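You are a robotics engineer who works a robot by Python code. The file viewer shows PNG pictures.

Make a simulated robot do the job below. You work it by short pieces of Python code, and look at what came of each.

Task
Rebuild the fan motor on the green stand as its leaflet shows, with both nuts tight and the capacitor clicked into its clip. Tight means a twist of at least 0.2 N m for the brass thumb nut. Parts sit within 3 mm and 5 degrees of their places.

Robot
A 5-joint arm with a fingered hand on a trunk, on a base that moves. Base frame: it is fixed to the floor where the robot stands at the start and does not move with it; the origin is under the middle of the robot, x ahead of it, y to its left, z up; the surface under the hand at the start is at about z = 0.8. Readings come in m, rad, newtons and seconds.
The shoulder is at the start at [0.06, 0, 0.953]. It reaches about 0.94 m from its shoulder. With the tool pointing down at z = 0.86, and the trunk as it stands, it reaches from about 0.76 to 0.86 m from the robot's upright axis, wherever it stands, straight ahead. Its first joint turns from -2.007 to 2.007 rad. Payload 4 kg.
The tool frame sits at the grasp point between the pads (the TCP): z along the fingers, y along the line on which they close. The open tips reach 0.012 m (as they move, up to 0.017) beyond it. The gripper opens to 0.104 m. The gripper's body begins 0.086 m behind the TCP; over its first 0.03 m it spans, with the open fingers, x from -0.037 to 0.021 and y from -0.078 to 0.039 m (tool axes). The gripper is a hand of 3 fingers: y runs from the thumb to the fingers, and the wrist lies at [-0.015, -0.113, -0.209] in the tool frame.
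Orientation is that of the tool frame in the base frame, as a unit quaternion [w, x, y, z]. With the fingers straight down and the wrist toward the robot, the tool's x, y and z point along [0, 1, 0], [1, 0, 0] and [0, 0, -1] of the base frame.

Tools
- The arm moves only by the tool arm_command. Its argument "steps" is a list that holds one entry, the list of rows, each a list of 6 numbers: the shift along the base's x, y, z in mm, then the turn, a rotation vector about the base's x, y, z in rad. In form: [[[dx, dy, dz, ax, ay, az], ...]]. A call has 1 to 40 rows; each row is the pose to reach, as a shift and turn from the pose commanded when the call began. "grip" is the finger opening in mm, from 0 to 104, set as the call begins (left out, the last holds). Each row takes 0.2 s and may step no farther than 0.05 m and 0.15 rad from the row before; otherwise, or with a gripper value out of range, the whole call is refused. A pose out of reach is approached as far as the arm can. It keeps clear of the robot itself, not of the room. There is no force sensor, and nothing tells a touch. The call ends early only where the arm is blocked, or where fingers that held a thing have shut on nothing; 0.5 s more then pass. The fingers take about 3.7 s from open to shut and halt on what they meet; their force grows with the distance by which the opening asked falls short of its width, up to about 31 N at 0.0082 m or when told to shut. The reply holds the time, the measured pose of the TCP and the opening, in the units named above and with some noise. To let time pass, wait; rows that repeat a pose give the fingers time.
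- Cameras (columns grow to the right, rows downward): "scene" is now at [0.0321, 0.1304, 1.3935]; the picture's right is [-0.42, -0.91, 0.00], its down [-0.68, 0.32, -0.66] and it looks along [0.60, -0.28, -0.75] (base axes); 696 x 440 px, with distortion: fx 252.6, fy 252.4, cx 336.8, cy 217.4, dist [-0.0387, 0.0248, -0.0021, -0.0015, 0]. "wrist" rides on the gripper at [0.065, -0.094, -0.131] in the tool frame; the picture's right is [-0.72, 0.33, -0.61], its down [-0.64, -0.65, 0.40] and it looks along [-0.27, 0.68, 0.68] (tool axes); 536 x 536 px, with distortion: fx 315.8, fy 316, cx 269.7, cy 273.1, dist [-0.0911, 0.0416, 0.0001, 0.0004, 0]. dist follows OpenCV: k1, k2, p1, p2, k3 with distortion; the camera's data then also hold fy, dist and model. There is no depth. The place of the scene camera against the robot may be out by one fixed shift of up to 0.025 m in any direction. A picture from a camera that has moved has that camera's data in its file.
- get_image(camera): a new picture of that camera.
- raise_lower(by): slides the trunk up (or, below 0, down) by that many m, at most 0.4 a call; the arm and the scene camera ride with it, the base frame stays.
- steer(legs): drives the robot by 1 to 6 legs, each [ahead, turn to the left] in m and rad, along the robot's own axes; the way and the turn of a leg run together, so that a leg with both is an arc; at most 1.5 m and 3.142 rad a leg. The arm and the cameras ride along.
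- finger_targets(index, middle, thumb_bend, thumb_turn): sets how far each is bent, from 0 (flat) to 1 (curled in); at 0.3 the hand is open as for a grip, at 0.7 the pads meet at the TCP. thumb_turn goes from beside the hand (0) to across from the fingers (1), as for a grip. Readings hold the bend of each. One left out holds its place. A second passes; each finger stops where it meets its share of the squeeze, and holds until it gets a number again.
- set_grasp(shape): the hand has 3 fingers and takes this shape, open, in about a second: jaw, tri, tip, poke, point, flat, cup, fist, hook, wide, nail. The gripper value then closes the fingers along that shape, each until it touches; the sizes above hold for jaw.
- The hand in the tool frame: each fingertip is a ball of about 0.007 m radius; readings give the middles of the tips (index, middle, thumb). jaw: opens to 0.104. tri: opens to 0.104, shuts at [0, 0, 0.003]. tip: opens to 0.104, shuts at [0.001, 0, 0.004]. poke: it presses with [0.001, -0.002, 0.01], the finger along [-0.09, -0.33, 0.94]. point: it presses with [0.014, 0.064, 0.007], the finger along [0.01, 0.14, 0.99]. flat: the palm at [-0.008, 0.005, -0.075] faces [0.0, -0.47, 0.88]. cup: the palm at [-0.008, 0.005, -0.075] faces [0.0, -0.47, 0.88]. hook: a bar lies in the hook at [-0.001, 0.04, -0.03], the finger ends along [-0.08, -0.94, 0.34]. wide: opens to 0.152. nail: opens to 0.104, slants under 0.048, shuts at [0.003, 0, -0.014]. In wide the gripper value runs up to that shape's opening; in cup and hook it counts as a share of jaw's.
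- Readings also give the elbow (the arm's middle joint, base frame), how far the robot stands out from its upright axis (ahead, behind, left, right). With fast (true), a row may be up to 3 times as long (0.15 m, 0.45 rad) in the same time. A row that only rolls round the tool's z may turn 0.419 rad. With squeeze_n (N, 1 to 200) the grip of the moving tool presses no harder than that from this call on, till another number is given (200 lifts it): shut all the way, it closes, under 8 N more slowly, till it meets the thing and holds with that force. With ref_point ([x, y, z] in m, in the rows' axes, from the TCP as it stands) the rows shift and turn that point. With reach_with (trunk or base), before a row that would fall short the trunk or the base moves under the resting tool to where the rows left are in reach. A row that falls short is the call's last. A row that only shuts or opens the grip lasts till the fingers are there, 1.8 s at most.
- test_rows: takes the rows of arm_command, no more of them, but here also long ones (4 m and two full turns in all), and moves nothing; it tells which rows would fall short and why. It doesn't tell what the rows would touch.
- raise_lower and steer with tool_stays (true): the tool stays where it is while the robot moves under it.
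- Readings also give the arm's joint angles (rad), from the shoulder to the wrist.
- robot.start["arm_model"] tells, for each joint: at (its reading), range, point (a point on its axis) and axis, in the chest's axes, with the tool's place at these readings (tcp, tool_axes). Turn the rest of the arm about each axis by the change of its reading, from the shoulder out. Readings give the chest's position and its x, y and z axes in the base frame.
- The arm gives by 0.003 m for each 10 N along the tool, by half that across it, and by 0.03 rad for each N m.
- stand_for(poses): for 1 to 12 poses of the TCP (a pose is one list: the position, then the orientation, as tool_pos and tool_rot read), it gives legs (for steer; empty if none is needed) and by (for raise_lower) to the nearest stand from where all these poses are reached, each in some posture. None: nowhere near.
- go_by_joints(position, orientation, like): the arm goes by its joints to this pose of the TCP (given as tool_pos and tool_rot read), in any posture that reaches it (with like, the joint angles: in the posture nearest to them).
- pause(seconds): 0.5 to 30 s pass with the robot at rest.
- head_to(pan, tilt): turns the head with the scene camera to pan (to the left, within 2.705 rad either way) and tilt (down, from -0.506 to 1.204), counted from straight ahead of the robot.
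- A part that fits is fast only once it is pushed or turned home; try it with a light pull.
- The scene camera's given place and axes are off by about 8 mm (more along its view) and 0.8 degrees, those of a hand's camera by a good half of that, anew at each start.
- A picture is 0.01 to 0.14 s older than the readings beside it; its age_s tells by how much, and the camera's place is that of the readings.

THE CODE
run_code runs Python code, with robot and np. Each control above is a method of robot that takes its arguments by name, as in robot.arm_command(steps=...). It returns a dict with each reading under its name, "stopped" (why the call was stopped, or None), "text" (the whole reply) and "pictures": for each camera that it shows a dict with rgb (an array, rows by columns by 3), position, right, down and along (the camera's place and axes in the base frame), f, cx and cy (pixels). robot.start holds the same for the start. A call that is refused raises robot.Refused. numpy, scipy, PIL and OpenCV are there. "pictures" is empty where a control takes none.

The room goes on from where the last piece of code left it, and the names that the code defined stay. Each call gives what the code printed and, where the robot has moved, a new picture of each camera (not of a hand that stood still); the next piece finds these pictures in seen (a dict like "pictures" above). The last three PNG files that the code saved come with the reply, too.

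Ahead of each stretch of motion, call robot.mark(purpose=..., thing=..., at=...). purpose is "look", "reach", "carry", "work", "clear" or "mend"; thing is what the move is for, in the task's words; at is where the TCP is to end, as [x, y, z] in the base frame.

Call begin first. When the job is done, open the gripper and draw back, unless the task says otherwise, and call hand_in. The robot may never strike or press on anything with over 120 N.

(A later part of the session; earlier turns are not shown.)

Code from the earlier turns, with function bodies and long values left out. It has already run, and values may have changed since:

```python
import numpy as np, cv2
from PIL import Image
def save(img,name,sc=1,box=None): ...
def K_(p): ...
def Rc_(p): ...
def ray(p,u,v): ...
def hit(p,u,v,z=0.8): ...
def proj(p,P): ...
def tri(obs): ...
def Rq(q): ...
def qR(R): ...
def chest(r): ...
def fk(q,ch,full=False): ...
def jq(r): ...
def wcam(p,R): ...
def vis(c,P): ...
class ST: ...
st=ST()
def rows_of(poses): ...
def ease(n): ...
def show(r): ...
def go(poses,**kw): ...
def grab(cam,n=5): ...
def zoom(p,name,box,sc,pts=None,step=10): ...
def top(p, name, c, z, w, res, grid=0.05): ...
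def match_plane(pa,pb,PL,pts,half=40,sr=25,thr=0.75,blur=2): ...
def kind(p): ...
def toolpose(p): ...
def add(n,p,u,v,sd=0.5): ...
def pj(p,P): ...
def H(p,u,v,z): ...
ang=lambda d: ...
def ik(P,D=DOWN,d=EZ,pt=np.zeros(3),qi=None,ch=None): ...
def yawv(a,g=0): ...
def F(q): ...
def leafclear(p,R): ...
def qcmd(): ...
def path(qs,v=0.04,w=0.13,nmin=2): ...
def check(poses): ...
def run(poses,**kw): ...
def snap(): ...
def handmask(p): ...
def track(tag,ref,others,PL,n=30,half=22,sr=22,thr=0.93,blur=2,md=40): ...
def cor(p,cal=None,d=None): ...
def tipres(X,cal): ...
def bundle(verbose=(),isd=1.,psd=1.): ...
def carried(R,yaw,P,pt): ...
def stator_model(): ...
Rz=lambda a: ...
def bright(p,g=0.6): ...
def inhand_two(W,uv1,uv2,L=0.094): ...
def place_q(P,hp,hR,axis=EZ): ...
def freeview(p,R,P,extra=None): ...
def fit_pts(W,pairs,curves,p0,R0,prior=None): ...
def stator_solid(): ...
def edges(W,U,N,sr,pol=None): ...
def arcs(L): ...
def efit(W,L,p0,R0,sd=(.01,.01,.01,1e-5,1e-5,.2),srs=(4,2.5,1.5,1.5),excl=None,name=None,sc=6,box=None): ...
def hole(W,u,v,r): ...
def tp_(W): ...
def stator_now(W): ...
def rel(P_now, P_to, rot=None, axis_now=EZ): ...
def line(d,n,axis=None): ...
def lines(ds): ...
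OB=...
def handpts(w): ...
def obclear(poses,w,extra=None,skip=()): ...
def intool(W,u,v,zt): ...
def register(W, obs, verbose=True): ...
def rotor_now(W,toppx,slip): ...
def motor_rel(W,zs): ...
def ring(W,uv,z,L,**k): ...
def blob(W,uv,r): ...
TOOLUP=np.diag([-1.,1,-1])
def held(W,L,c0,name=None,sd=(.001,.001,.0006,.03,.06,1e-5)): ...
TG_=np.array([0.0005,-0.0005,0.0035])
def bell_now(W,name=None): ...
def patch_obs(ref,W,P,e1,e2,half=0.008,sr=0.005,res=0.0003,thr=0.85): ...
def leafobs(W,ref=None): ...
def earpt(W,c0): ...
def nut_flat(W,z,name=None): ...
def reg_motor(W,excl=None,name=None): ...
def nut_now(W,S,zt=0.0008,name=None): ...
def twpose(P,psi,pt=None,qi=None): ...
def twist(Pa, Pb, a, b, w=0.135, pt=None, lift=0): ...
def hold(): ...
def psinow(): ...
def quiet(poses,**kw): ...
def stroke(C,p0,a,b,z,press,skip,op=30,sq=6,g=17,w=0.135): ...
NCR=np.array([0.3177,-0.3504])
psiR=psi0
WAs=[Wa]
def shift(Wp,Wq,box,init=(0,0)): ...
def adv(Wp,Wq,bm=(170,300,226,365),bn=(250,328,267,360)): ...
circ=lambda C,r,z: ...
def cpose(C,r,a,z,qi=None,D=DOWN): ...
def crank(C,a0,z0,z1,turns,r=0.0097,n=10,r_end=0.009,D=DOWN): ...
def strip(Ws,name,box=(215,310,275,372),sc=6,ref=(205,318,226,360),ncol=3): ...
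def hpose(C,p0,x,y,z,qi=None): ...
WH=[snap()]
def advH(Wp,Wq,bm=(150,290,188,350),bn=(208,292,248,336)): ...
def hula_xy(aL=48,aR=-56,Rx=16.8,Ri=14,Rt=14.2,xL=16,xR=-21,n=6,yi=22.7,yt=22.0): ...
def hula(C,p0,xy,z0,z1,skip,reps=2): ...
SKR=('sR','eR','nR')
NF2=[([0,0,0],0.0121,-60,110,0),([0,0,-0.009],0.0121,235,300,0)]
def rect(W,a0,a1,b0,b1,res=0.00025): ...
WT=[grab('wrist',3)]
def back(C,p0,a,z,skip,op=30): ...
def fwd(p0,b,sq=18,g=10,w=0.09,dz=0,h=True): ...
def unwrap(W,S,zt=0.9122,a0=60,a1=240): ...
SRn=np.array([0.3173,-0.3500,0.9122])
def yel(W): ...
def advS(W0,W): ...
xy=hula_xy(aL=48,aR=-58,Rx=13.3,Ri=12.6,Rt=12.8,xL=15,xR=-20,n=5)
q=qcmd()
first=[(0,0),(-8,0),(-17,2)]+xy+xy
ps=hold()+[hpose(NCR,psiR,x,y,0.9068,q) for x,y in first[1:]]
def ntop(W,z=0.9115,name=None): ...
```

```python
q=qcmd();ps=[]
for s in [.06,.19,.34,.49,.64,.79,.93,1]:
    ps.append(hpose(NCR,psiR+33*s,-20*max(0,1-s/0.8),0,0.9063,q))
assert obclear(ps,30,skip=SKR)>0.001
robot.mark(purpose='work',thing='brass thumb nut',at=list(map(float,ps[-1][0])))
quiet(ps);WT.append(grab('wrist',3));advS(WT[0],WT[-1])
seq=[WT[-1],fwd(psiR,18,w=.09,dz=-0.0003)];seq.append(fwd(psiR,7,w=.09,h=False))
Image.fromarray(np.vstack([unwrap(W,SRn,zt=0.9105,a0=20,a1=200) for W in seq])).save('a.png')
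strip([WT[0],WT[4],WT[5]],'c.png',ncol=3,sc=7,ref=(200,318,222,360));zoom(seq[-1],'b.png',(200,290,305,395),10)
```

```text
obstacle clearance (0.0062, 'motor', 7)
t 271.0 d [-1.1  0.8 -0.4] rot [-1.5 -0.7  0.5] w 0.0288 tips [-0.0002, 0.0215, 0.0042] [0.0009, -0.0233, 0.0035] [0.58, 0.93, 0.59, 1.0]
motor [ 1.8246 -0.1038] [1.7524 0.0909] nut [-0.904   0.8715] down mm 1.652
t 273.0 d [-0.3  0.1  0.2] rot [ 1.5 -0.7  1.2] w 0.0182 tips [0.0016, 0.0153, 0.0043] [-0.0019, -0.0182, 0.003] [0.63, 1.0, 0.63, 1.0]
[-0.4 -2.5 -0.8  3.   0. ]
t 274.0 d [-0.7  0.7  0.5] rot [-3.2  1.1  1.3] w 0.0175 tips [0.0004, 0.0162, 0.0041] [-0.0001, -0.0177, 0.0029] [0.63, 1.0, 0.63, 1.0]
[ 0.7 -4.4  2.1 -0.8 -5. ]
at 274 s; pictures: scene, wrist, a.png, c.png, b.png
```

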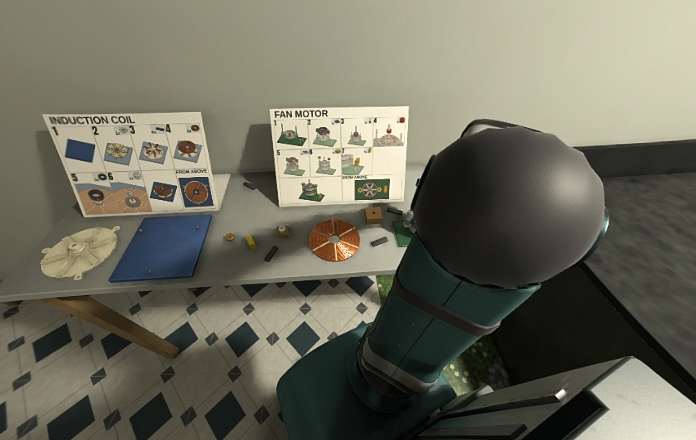

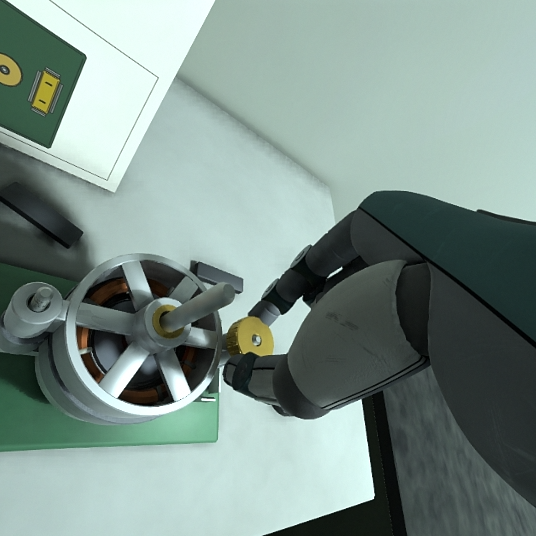

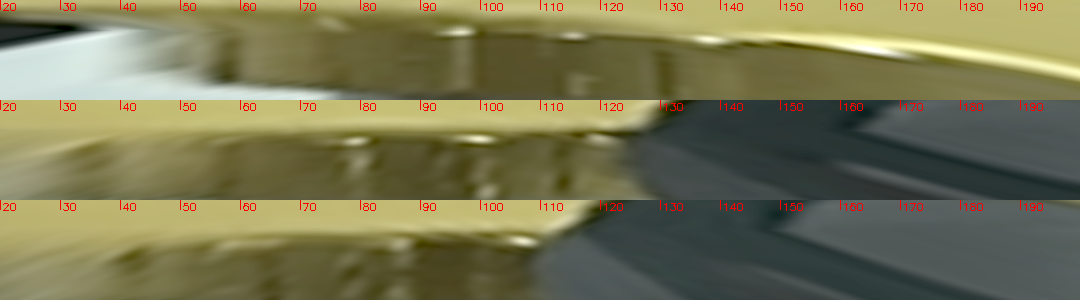

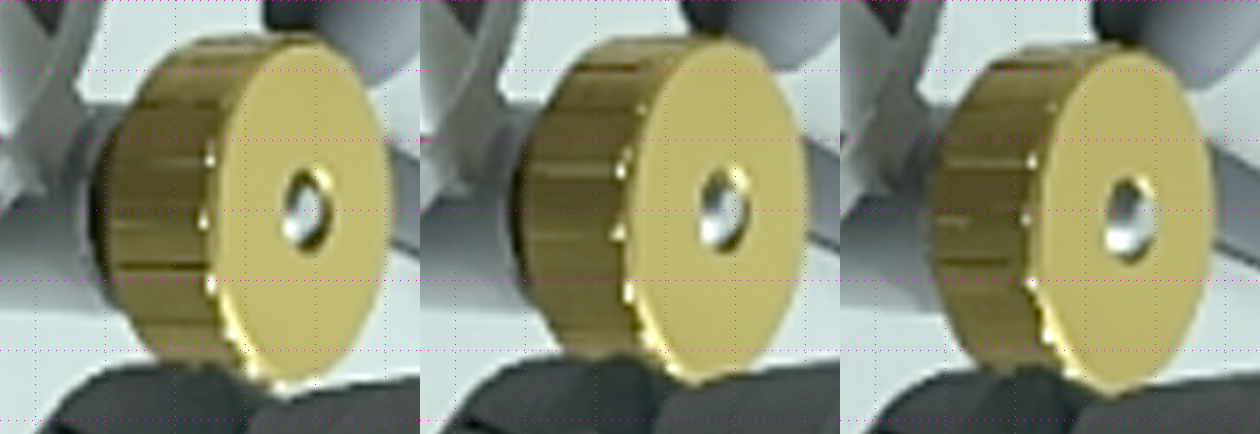

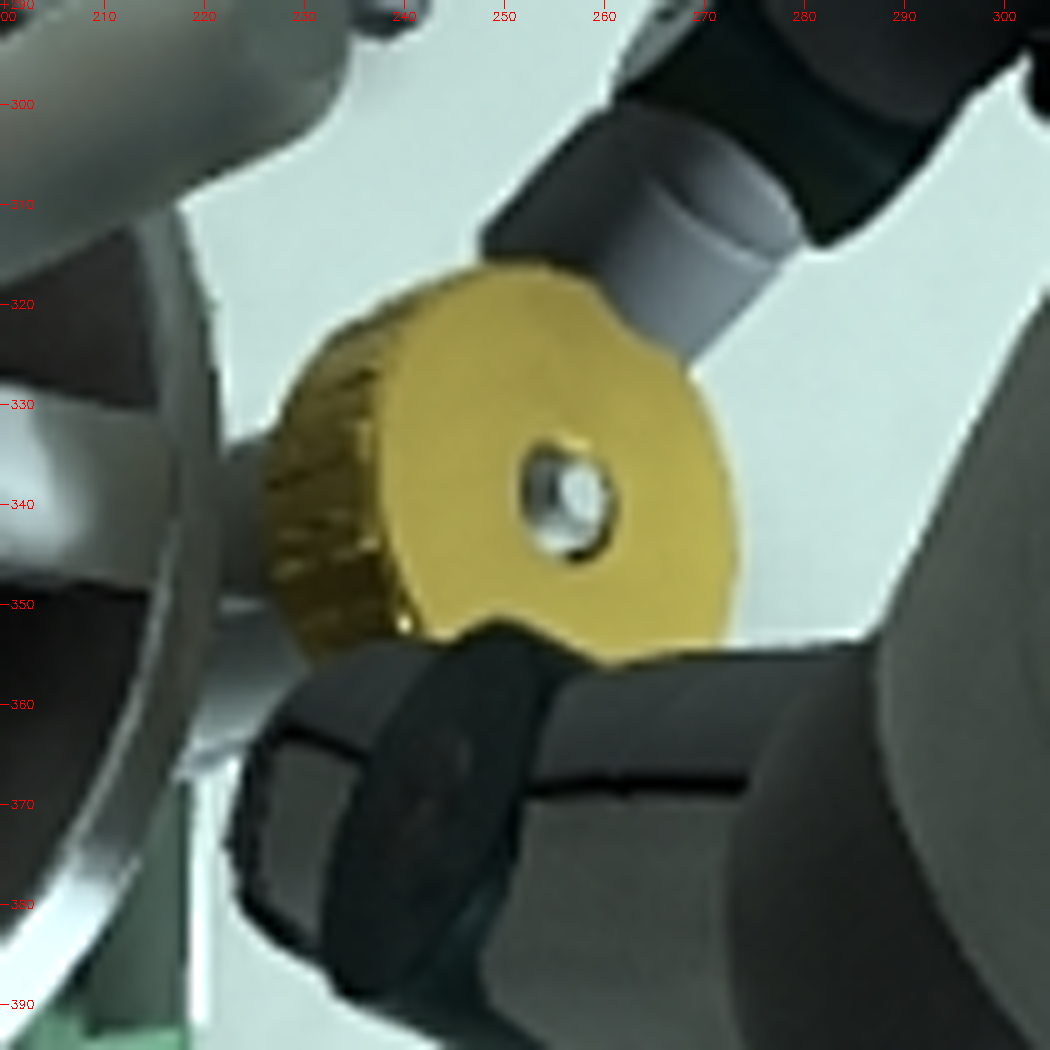

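```python
q=qcmd()
ps=hold()+[hpose(NCR,psiR+d_,x,y,0.9060,q) for d_,(x,y) in zip([4,1]+[0]*32,[(-8,0),(-17,2)]+xy+xy)]
assert obclear(ps,30,skip=SKR)>0.001
robot.mark(purpose='work',thing='brass thumb nut',at=list(map(float,ps[-1][0])));quiet(ps,grip=30,squeeze_n=10);WH.append(grab('wrist',3));ntop(WH[-1],0.9095)
OB['motor']=OB['motor'][:3]+(0.8962,)
WH.append(hula(NCR,psiR,xy,0.9059,0.9055,SKR));ntop(WH[-1],0.909)
strip(WH[5:],'a.png',box=(183,286,248,350),sc=6,ref=(176,355,208,388));zoom(WH[-1],'b.png',(170,270,275,375),10)
```

```text
obstacle clearance (0.0015, 'motor', 29)
t 282.1 d [0.7 0.8 0.4] rot [ 1.7 -1.3 -0.1] w 0.0307 tips [0.0001, 0.0206, 0.0042] [-0.0001, -0.022, 0.0022] [0.59, 0.93, 0.58, 1.0]
NUT [ 316.8901 -349.7662  909.5661]
obstacle clearance (0.0019, 'motor', 26)
t 288.9 d [0.7 1.1 0.5] rot [-0.6 -0.3 -0.1] w 0.0258 tips [0.0003, 0.0203, 0.0044] [-0.0001, -0.022, 0.0022] [0.59, 0.93, 0.6, 1.0]
NUT [ 316.5118 -349.786   909.3836]
at 289 s; pictures: scene, wrist, a.png, b.png
```

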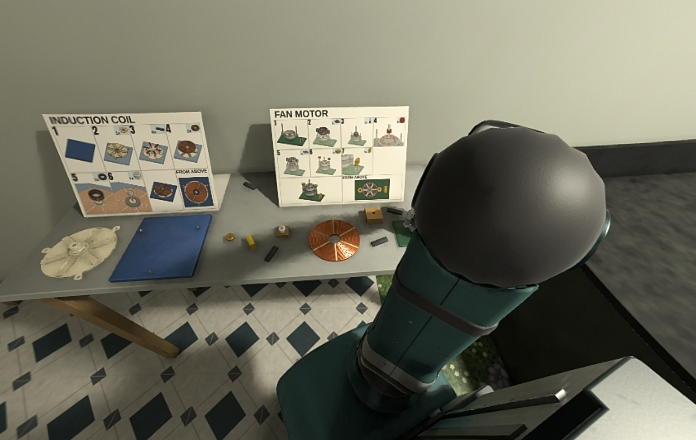

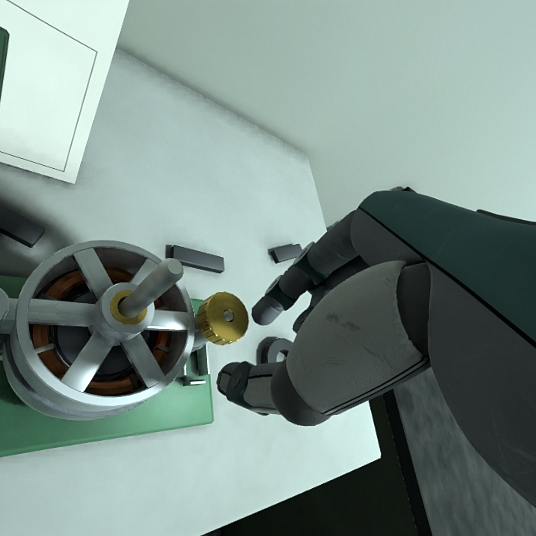

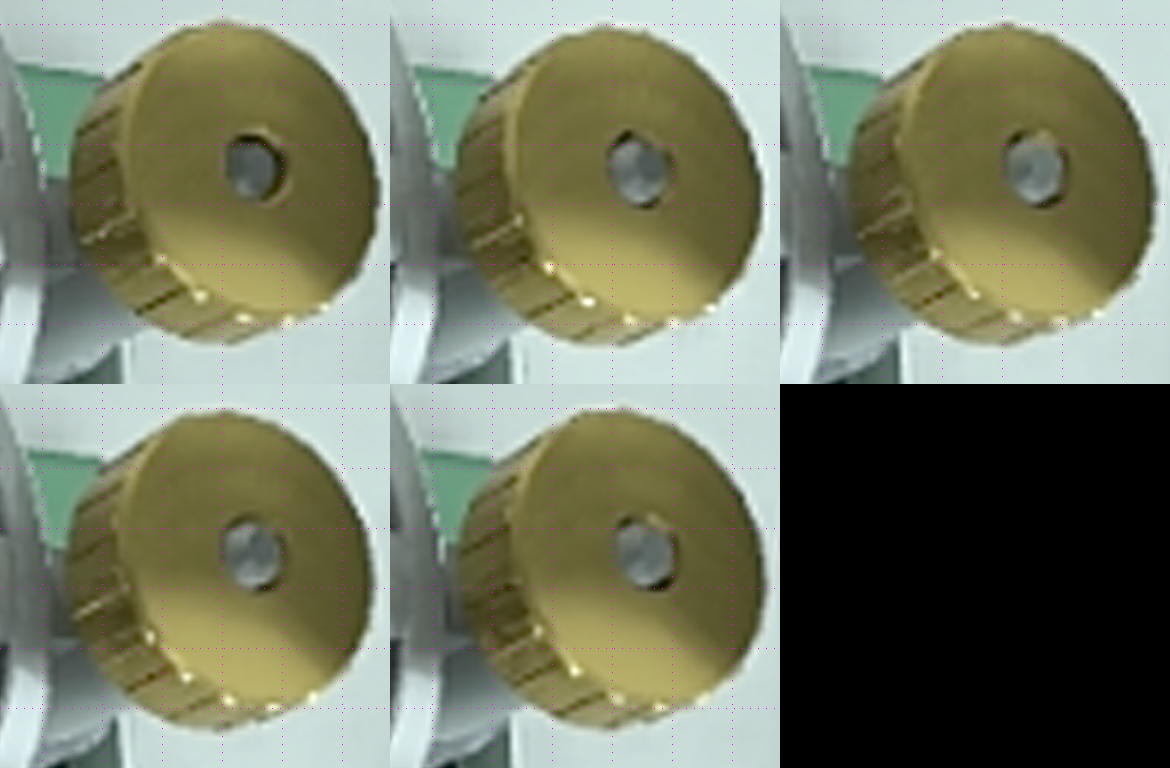

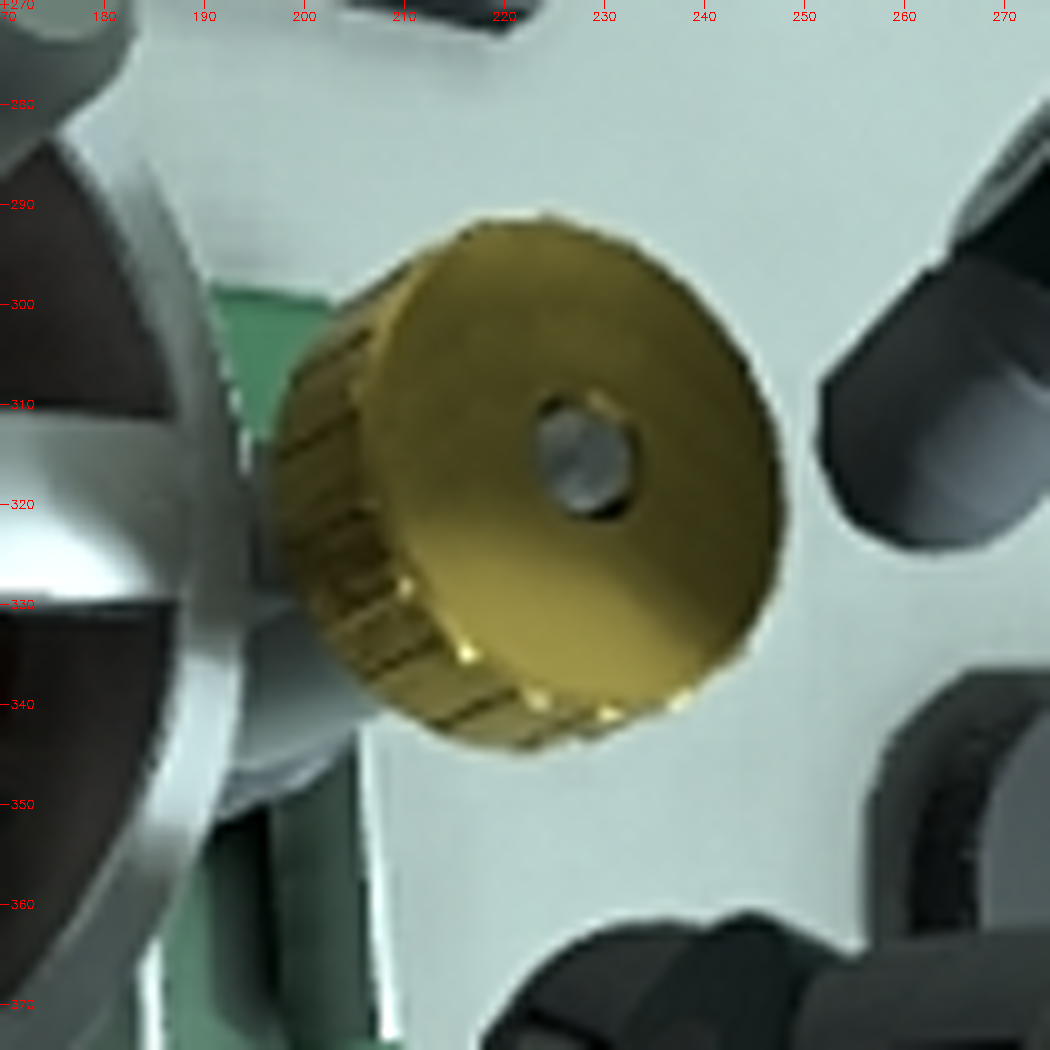

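```python
q=qcmd();ps=[]
for s in [.06,.19,.34,.49,.64,.79,.93,1]:
    ps.append(hpose(NCR,psiR+33*s,-20*max(0,1-s/0.8),0,0.9055,q))
assert obclear(ps,30,skip=SKR)>0.001
robot.mark(purpose='work',thing='brass thumb nut',at=list(map(float,ps[-1][0])))
quiet(ps);WT.append(grab('wrist',3));advS(WT[0],WT[-1]);advS(WT[-2],WT[-1])
seq=[WT[-1],fwd(psiR,18,w=.09,dz=-0.0003)];seq.append(fwd(psiR,7,w=.09,h=False))
Image.fromarray(np.vstack([unwrap(W,SRn,zt=0.9102,a0=20,a1=200) for W in seq])).save('a.png')
strip([WT[4],WT[5],WT[6]],'c.png',ncol=3,sc=7,ref=(200,318,222,360));zoom(seq[-1],'b.png',(200,290,305,395),10)
```

```text
obstacle clearance (0.0062, 'motor', 7)
t 290.8 d [ 0.1 -1.1 -0.2] rot [ 2.2 -3.5 -2.1] w 0.0261 tips [0.0003, 0.0215, 0.0048] [-0.0001, -0.022, 0.0022] [0.58, 0.93, 0.6, 1.0]
motor [ 3.111  -0.0202] [3.3282 0.5006] nut [0.1823 1.0905] down mm 1.863
motor [1.3183 0.1923] [1.4622 0.476 ] nut [1.0652 0.165 ] down mm 0.199
t 292.7 d [ 0.9  0.2 -0.3] rot [-3.1 -0.7 -0.3] w 0.018 tips [0.0004, 0.0167, 0.0041] [-0.0006, -0.0178, 0.0028] [0.63, 1.0, 0.62, 1.0]
[-0.7 -3.4  4.6 -5.5 -1.8]
t 293.9 d [-0.3  0.3  0.7] rot [-2.8  0.8  3.2] w 0.0177 tips [0.0017, 0.0157, 0.0036] [-0.0026, -0.0184, 0.0039] [0.63, 1.0, 0.62, 1.0]
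[ 1.7 -1.6  0.8 -0.1 -3.2]
at 294 s; pictures: scene, wrist, a.png, c.png, b.png
```

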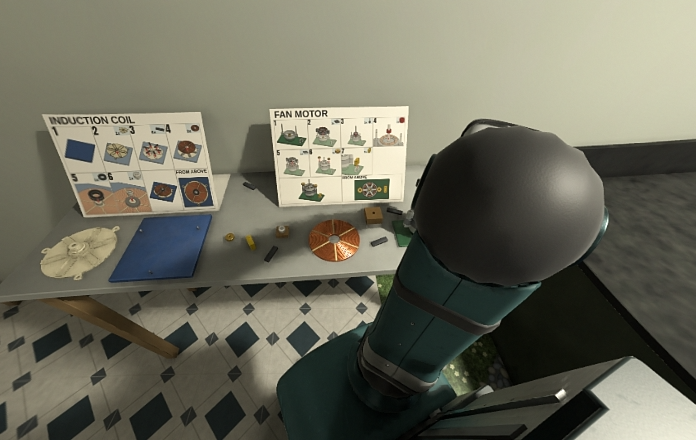

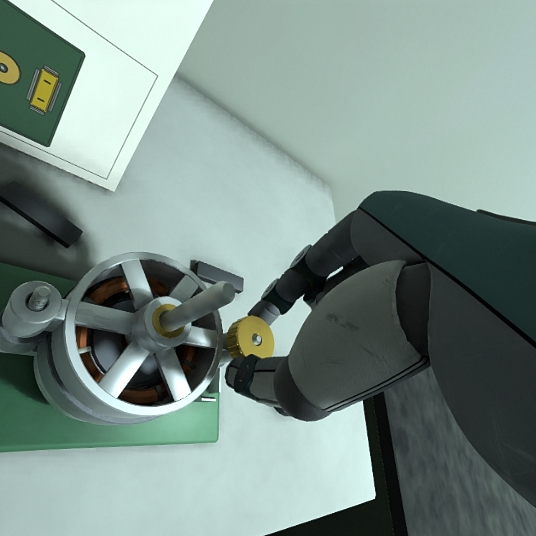

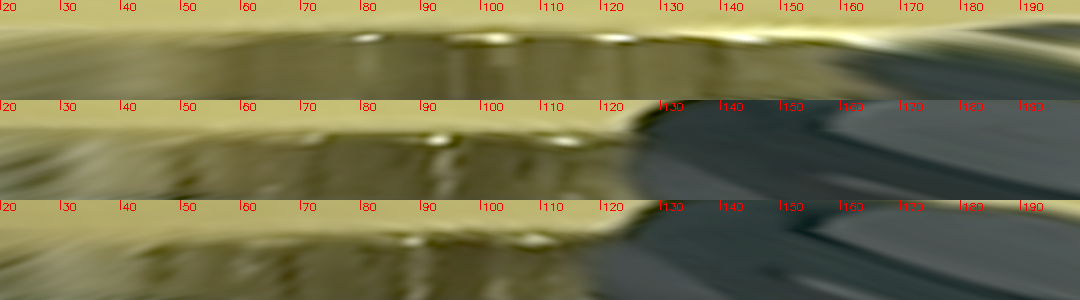

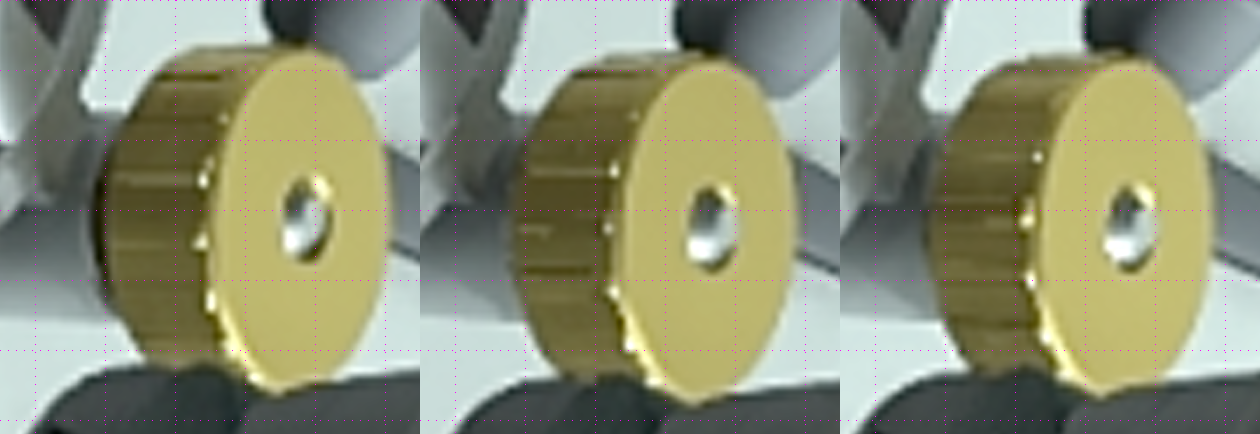

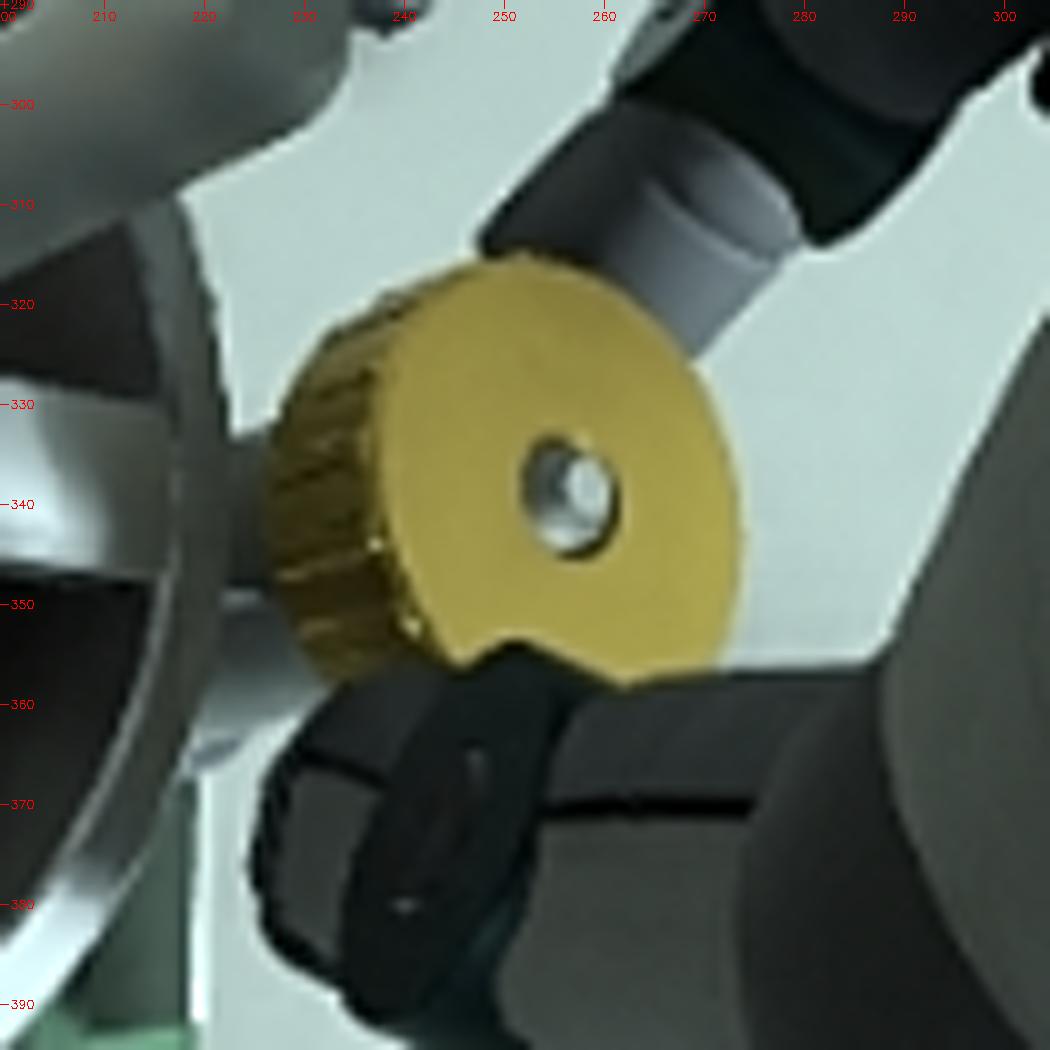

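```python
seq.append(fwd(psiR,-3,w=.07,h=False));seq.append(fwd(psiR,-12,w=.07,h=False))
Image.fromarray(np.vstack([unwrap(W,SRn,zt=0.9102,a0=20,a1=200) for W in seq])).save('a.png')
strip(seq[1:],'b.png',box=(210,295,290,395),ncol=2,sc=6,ref=None)
```

```text
t 295.4 d [-0.3  1.5  0.6] rot [-2.3  0.7  4.1] w 0.0177 tips [0.0035, 0.0157, 0.004] [0.0037, -0.0172, 0.0035] [0.62, 1.0, 0.62, 1.0]
[-0.1 -3.5  2.6  0.3 -5.5]
t 296.5 d [-0.1  1.6  0.5] rot [-4.4 -0.4  3.4] w 0.0177 tips [0.0035, 0.0157, 0.004] [0.0037, -0.0172, 0.0035] [0.62, 1.0, 0.62, 1.0]
[-0.3 -6.2  5.5 -5.  -4.4]
at 296 s; pictures: scene, wrist, a.png, b.png
```

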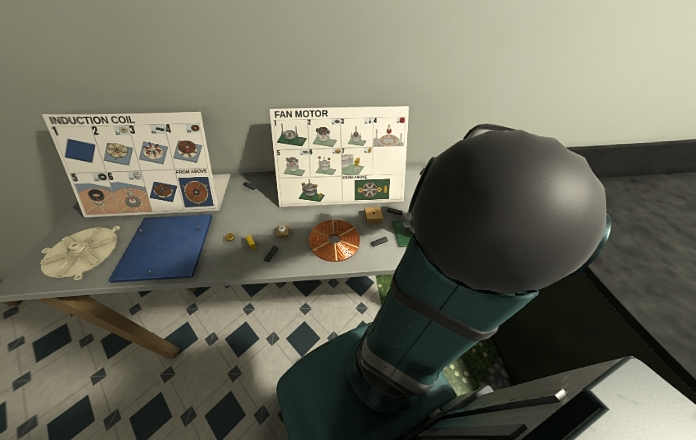

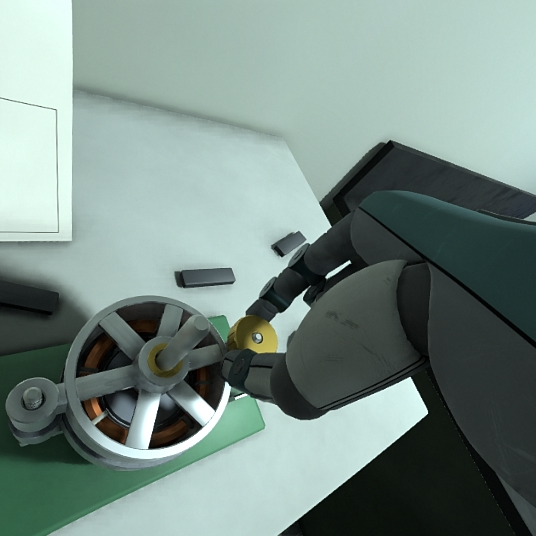

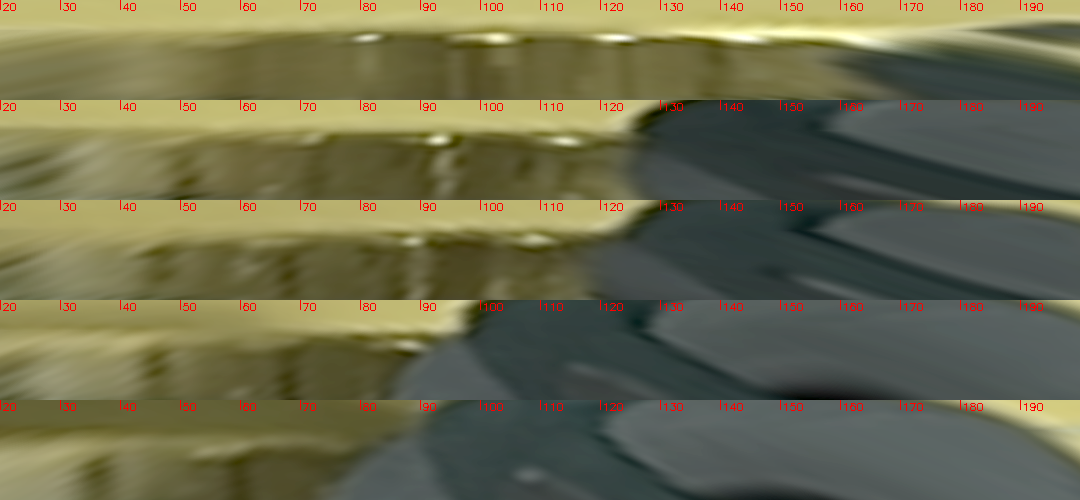

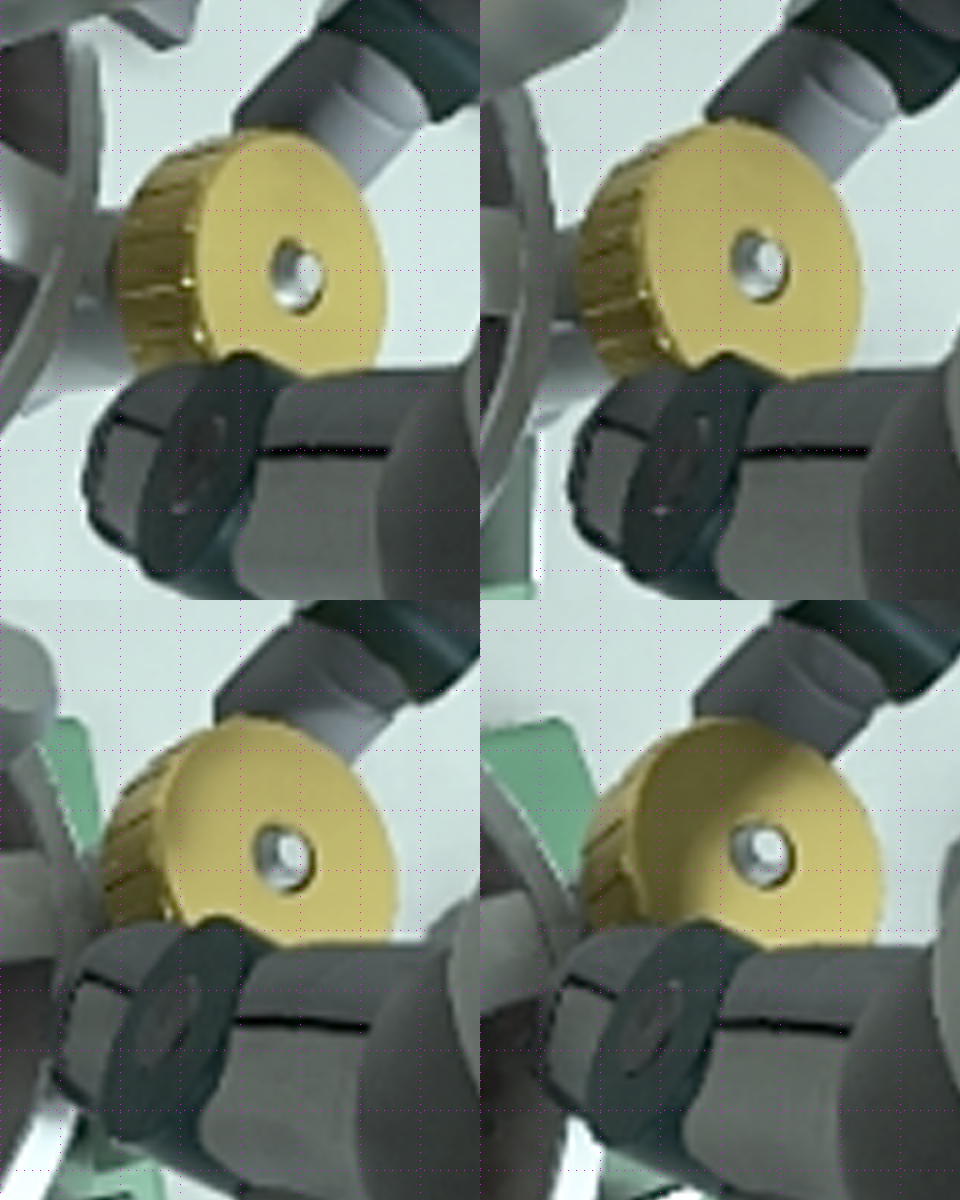

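```python
quiet(hold(),grip=30);Wo=grab('wrist',3)
for b in[(100,300,215,420),(20,20,200,200),(245,330,270,348)]: print(shift(seq[-1],Wo,b))
P0=st.p+st.R@TG_;ps=twist(P0,np.r_[NCR,0.9053],psinow(),psiR+33);quiet(ps);WT.append(grab('wrist',3));advS(WT[0],WT[-1])
WE=[]
for b in(-34,-23):
    WE.append(fwd(psiR,b,sq=8,g=16,w=.135));WT.append(back(NCR,psiR,33,0.9053,SKR));advS(WT[0],WT[-1])
strip(WT[-4:],'c.png',ncol=2,sc=8,ref=(200,318,222,360));strip(WE,'b.png',box=(210,295,290,395),ncol=2,sc=6,ref=None)
```

```text
t 297.8 d [-0.3  0.6  0. ] rot [-2.7  2.   1.7] w 0.0327 tips [0.0004, 0.0235, 0.0046] [0.0001, -0.0232, 0.0027] [0.57, 0.94, 0.57, 1.0]
[-1.3402 -0.0394]
[-1.9378 -0.2868]
[ 6.1591 -0.5355]
t 300.1 d [-1.6  0.3 -0.5] rot [-0.2  0.1 -1.5] w 0.031 tips [0.0007, 0.0214, 0.004] [0.0001, -0.0232, 0.0027] [0.58, 0.93, 0.57, 1.0]
motor [ 4.4814 -1.3305] [ 4.2651 -0.5219] nut [1.1498 0.4053] down mm 1.978
t 303.9 d [-0.3  0.   0.4] rot [-1.9  2.   1.9] w 0.0187 tips [0.0014, 0.0163, 0.0043] [0.0001, -0.0176, 0.0019] [0.62, 1.0, 0.61, 1.0]
[-0.8 -3.3 -0.1  3.9 -3.6]
obstacle clearance (0.0013, 'motor', 0)
t 307.8 d [-1.2  1.1  0.8] rot [-1.5 -1.3 -2.3] w 0.0319 tips [-0.0009, 0.0217, 0.0042] [-0.0002, -0.0231, 0.002] [0.58, 0.93, 0.57, 1.0]
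motor [ 4.3487 -0.7796] [ 4.213  -0.0477] nut [0.7667 0.7209] down mm 2.156
t 311.2 d [ 0.8 -0.3 -0.8] rot [ 1.1  2.7 -1.3] w 0.0193 tips [-0.0001, 0.0165, 0.004] [0.0025, -0.0179, 0.0026] [0.62, 1.0, 0.62, 1.0]
[-0.4 -2.5 -0.9  4.3 -0.4]
obstacle clearance (0.0014, 'motor', 0)
t 314.7 d [-1.9 -0.3 -0.4] rot [-1.8  3.2 -2. ] w 0.0279 tips [0.0, 0.0216, 0.0046] [-0.0009, -0.0231, 0.0029] [0.57, 0.93, 0.59, 1.0]
motor [ 3.0936 -1.1548] [ 2.8213 -0.459 ] nut [-0.2677  0.1341] down mm 1.979
at 315 s; pictures: scene, wrist, c.png, b.png
```

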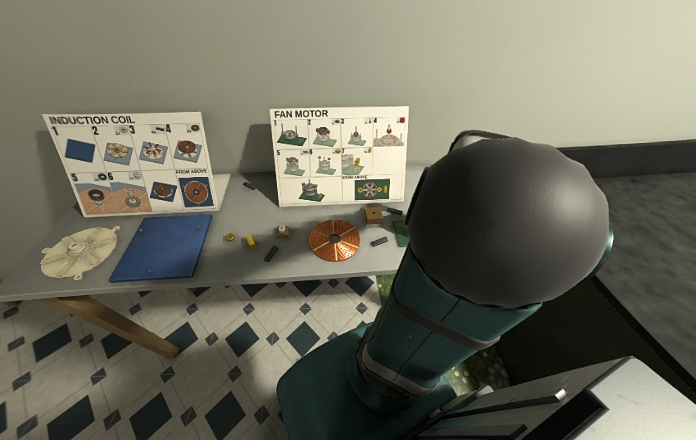

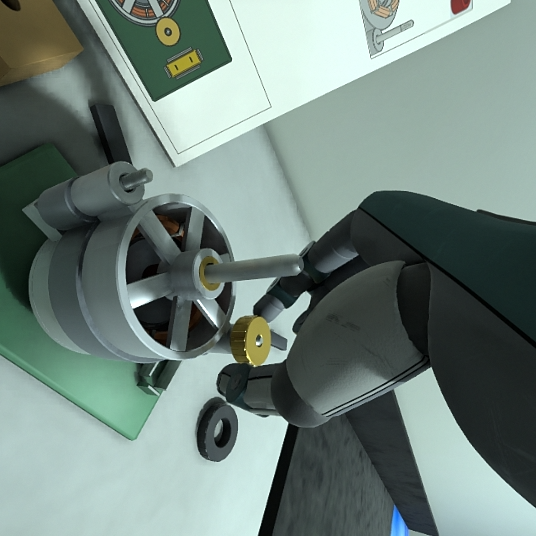

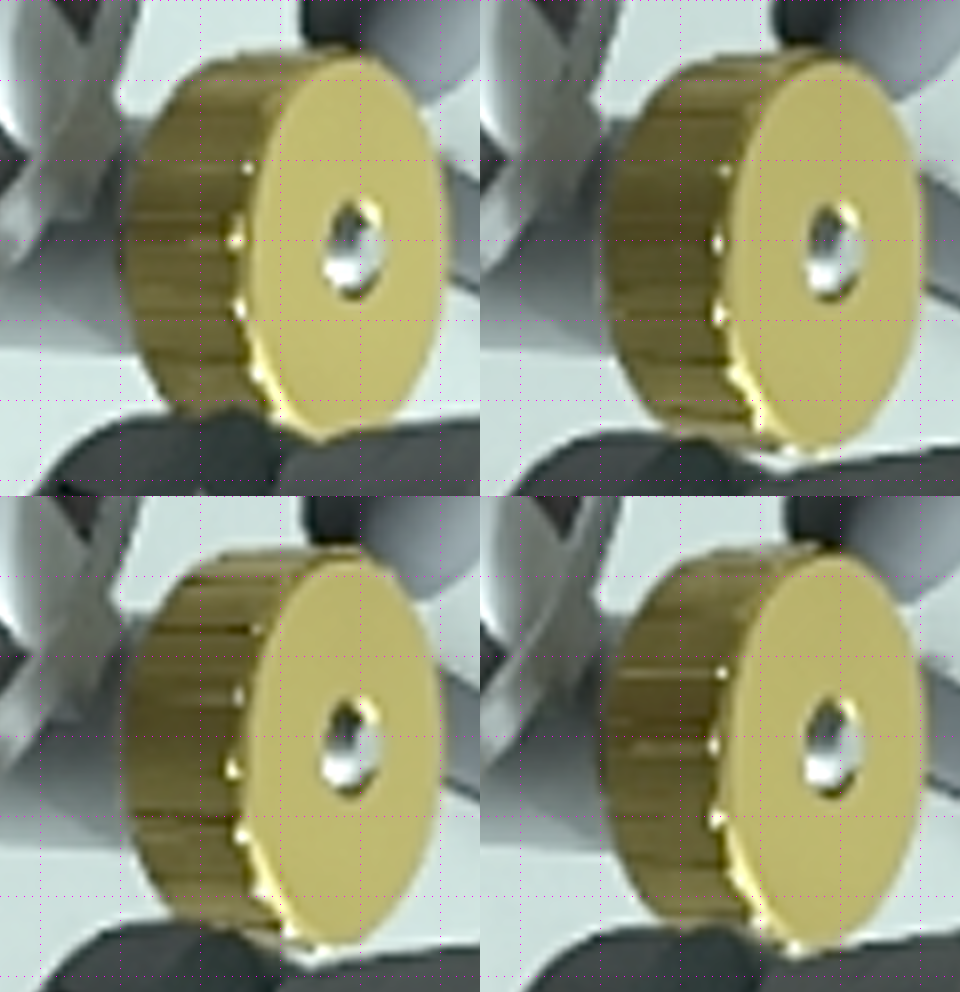

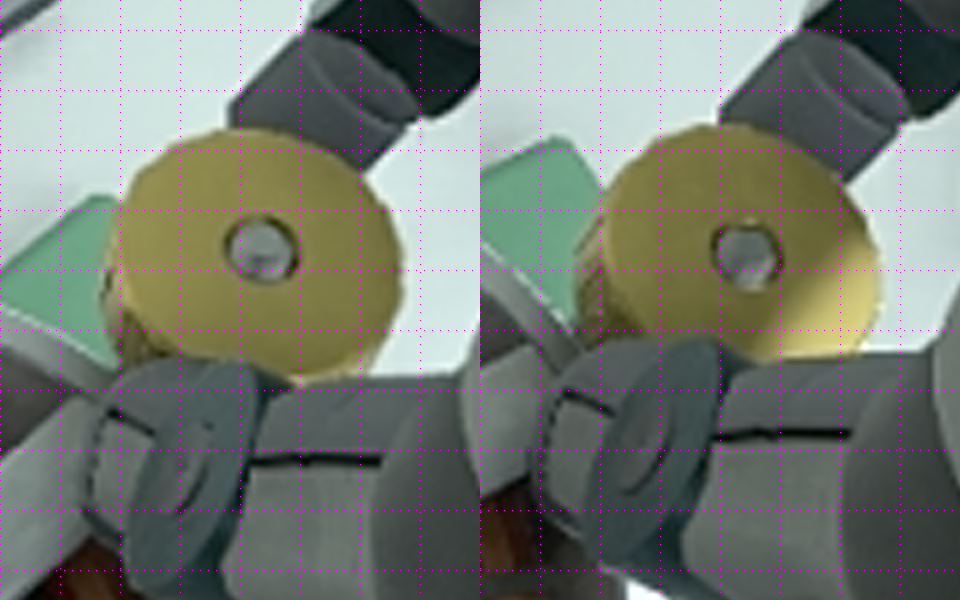

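```python
def nutc(W):
    y=yel(W)['rgb'][300:380,215:290,0]/200;m=(y>0.5).astype(np.uint8);cs,_=cv2.findContours(m,cv2.RETR_EXTERNAL,cv2.CHAIN_APPROX_NONE);c=max(cs,key=cv2.contourArea);f=np.zeros_like(m);cv2.drawContours(f,[c],0,1,-1)
    Y=cv2.resize(np.maximum(y,cv2.erode(f,np.ones((5,5),np.uint8))),None,fx=8,fy=8,interpolation=cv2.INTER_LINEAR)>0.5
    rows=Y[(332-300)*8:(348-300)*8];l=np.array([np.argmax(r) for r in rows]).mean()/8+215;r_=np.array([len(r)-np.argmax(r[::-1]) for r in rows]).mean()/8+215
    return l,r_
cum=[32,97,162,232,302]
for k,W in enumerate(WAs+WT):
    e=shift(WT[0],W,(150,290,222,360),init=(-4,0) if k<5 else (2,0));l,r_=nutc(W);print(k,np.round(e,2),round(l-e[0],2),round(r_-e[0],2),round((l+r_)/2-e[0],2))
strip([WT[0],WT[4]]+WT[5:],'c.png',box=(244,328,268,352),ncol=4,sc=12,ref=(150,290,222,360))
```

```text
0 [-4.33 -0.16] 233.3 274.37 253.84
1 [-4.79  0.65] 233.38 274.49 253.94
2 [-4.25  1.51] 233.19 274.08 253.63
3 [-4.24  1.39] 233.06 274.05 253.55
4 [-4.56  0.05] 232.87 273.92 253.4
5 [-0. -0.] 229.24 271.24 250.24
6 [0.05 1.09] 229.31 271.36 250.34
7 [0.53 0.98] 229.35 270.93 250.14
8 [0.23 2.39] 229.29 270.99 250.14
9 [0.34 1.32] 228.99 270.76 249.88
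10 [2.15 0.29] 227.83 268.21 248.02
11 [3.76 0.87] 227.31 267.6 247.45
12 [ 5.13 -0.68] 227.37 267.21 247.29
13 [5.19 0.01] 226.91 266.71 246.81
14 [ 3.75 -0.43] 226.71 267.12 246.92
at 315 s; pictures: c.png
```

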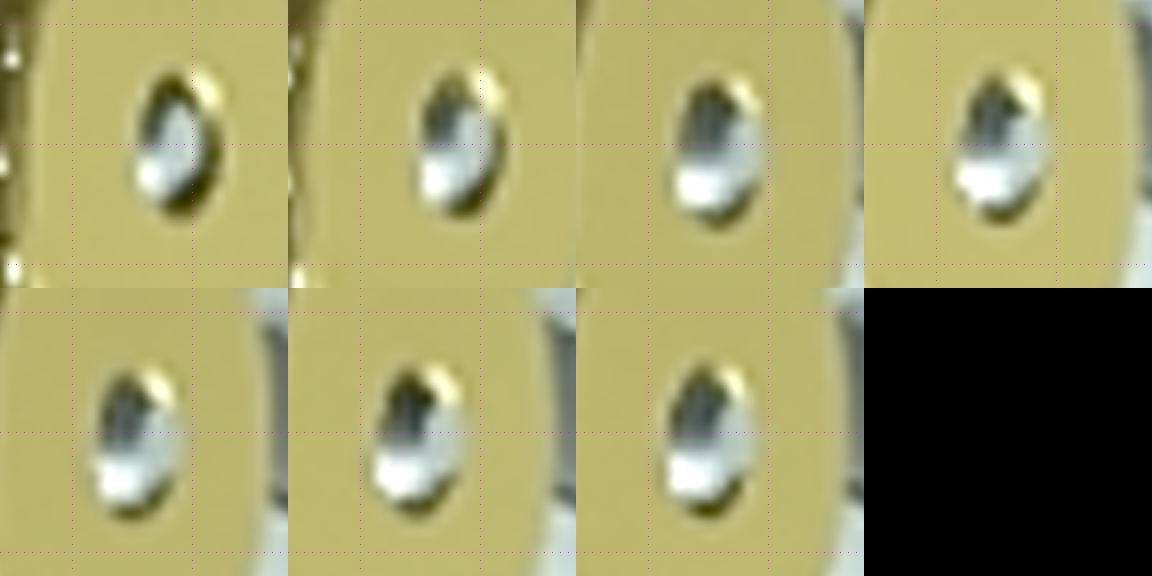

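```python
strip([WAs[0],WT[0],WT[4],WT[5],WT[6],WT[9]],'a.png',box=(15,150,310,375),ncol=2,sc=2,ref=(15,195,60,260))
strip([WT[0],WT[4],WT[5],WT[6],WT[7],WT[9]],'b.png',box=(20,150,160,260),ncol=2,sc=4,ref=(15,195,60,260))
```

```text
at 315 s; pictures: a.png, b.png
```

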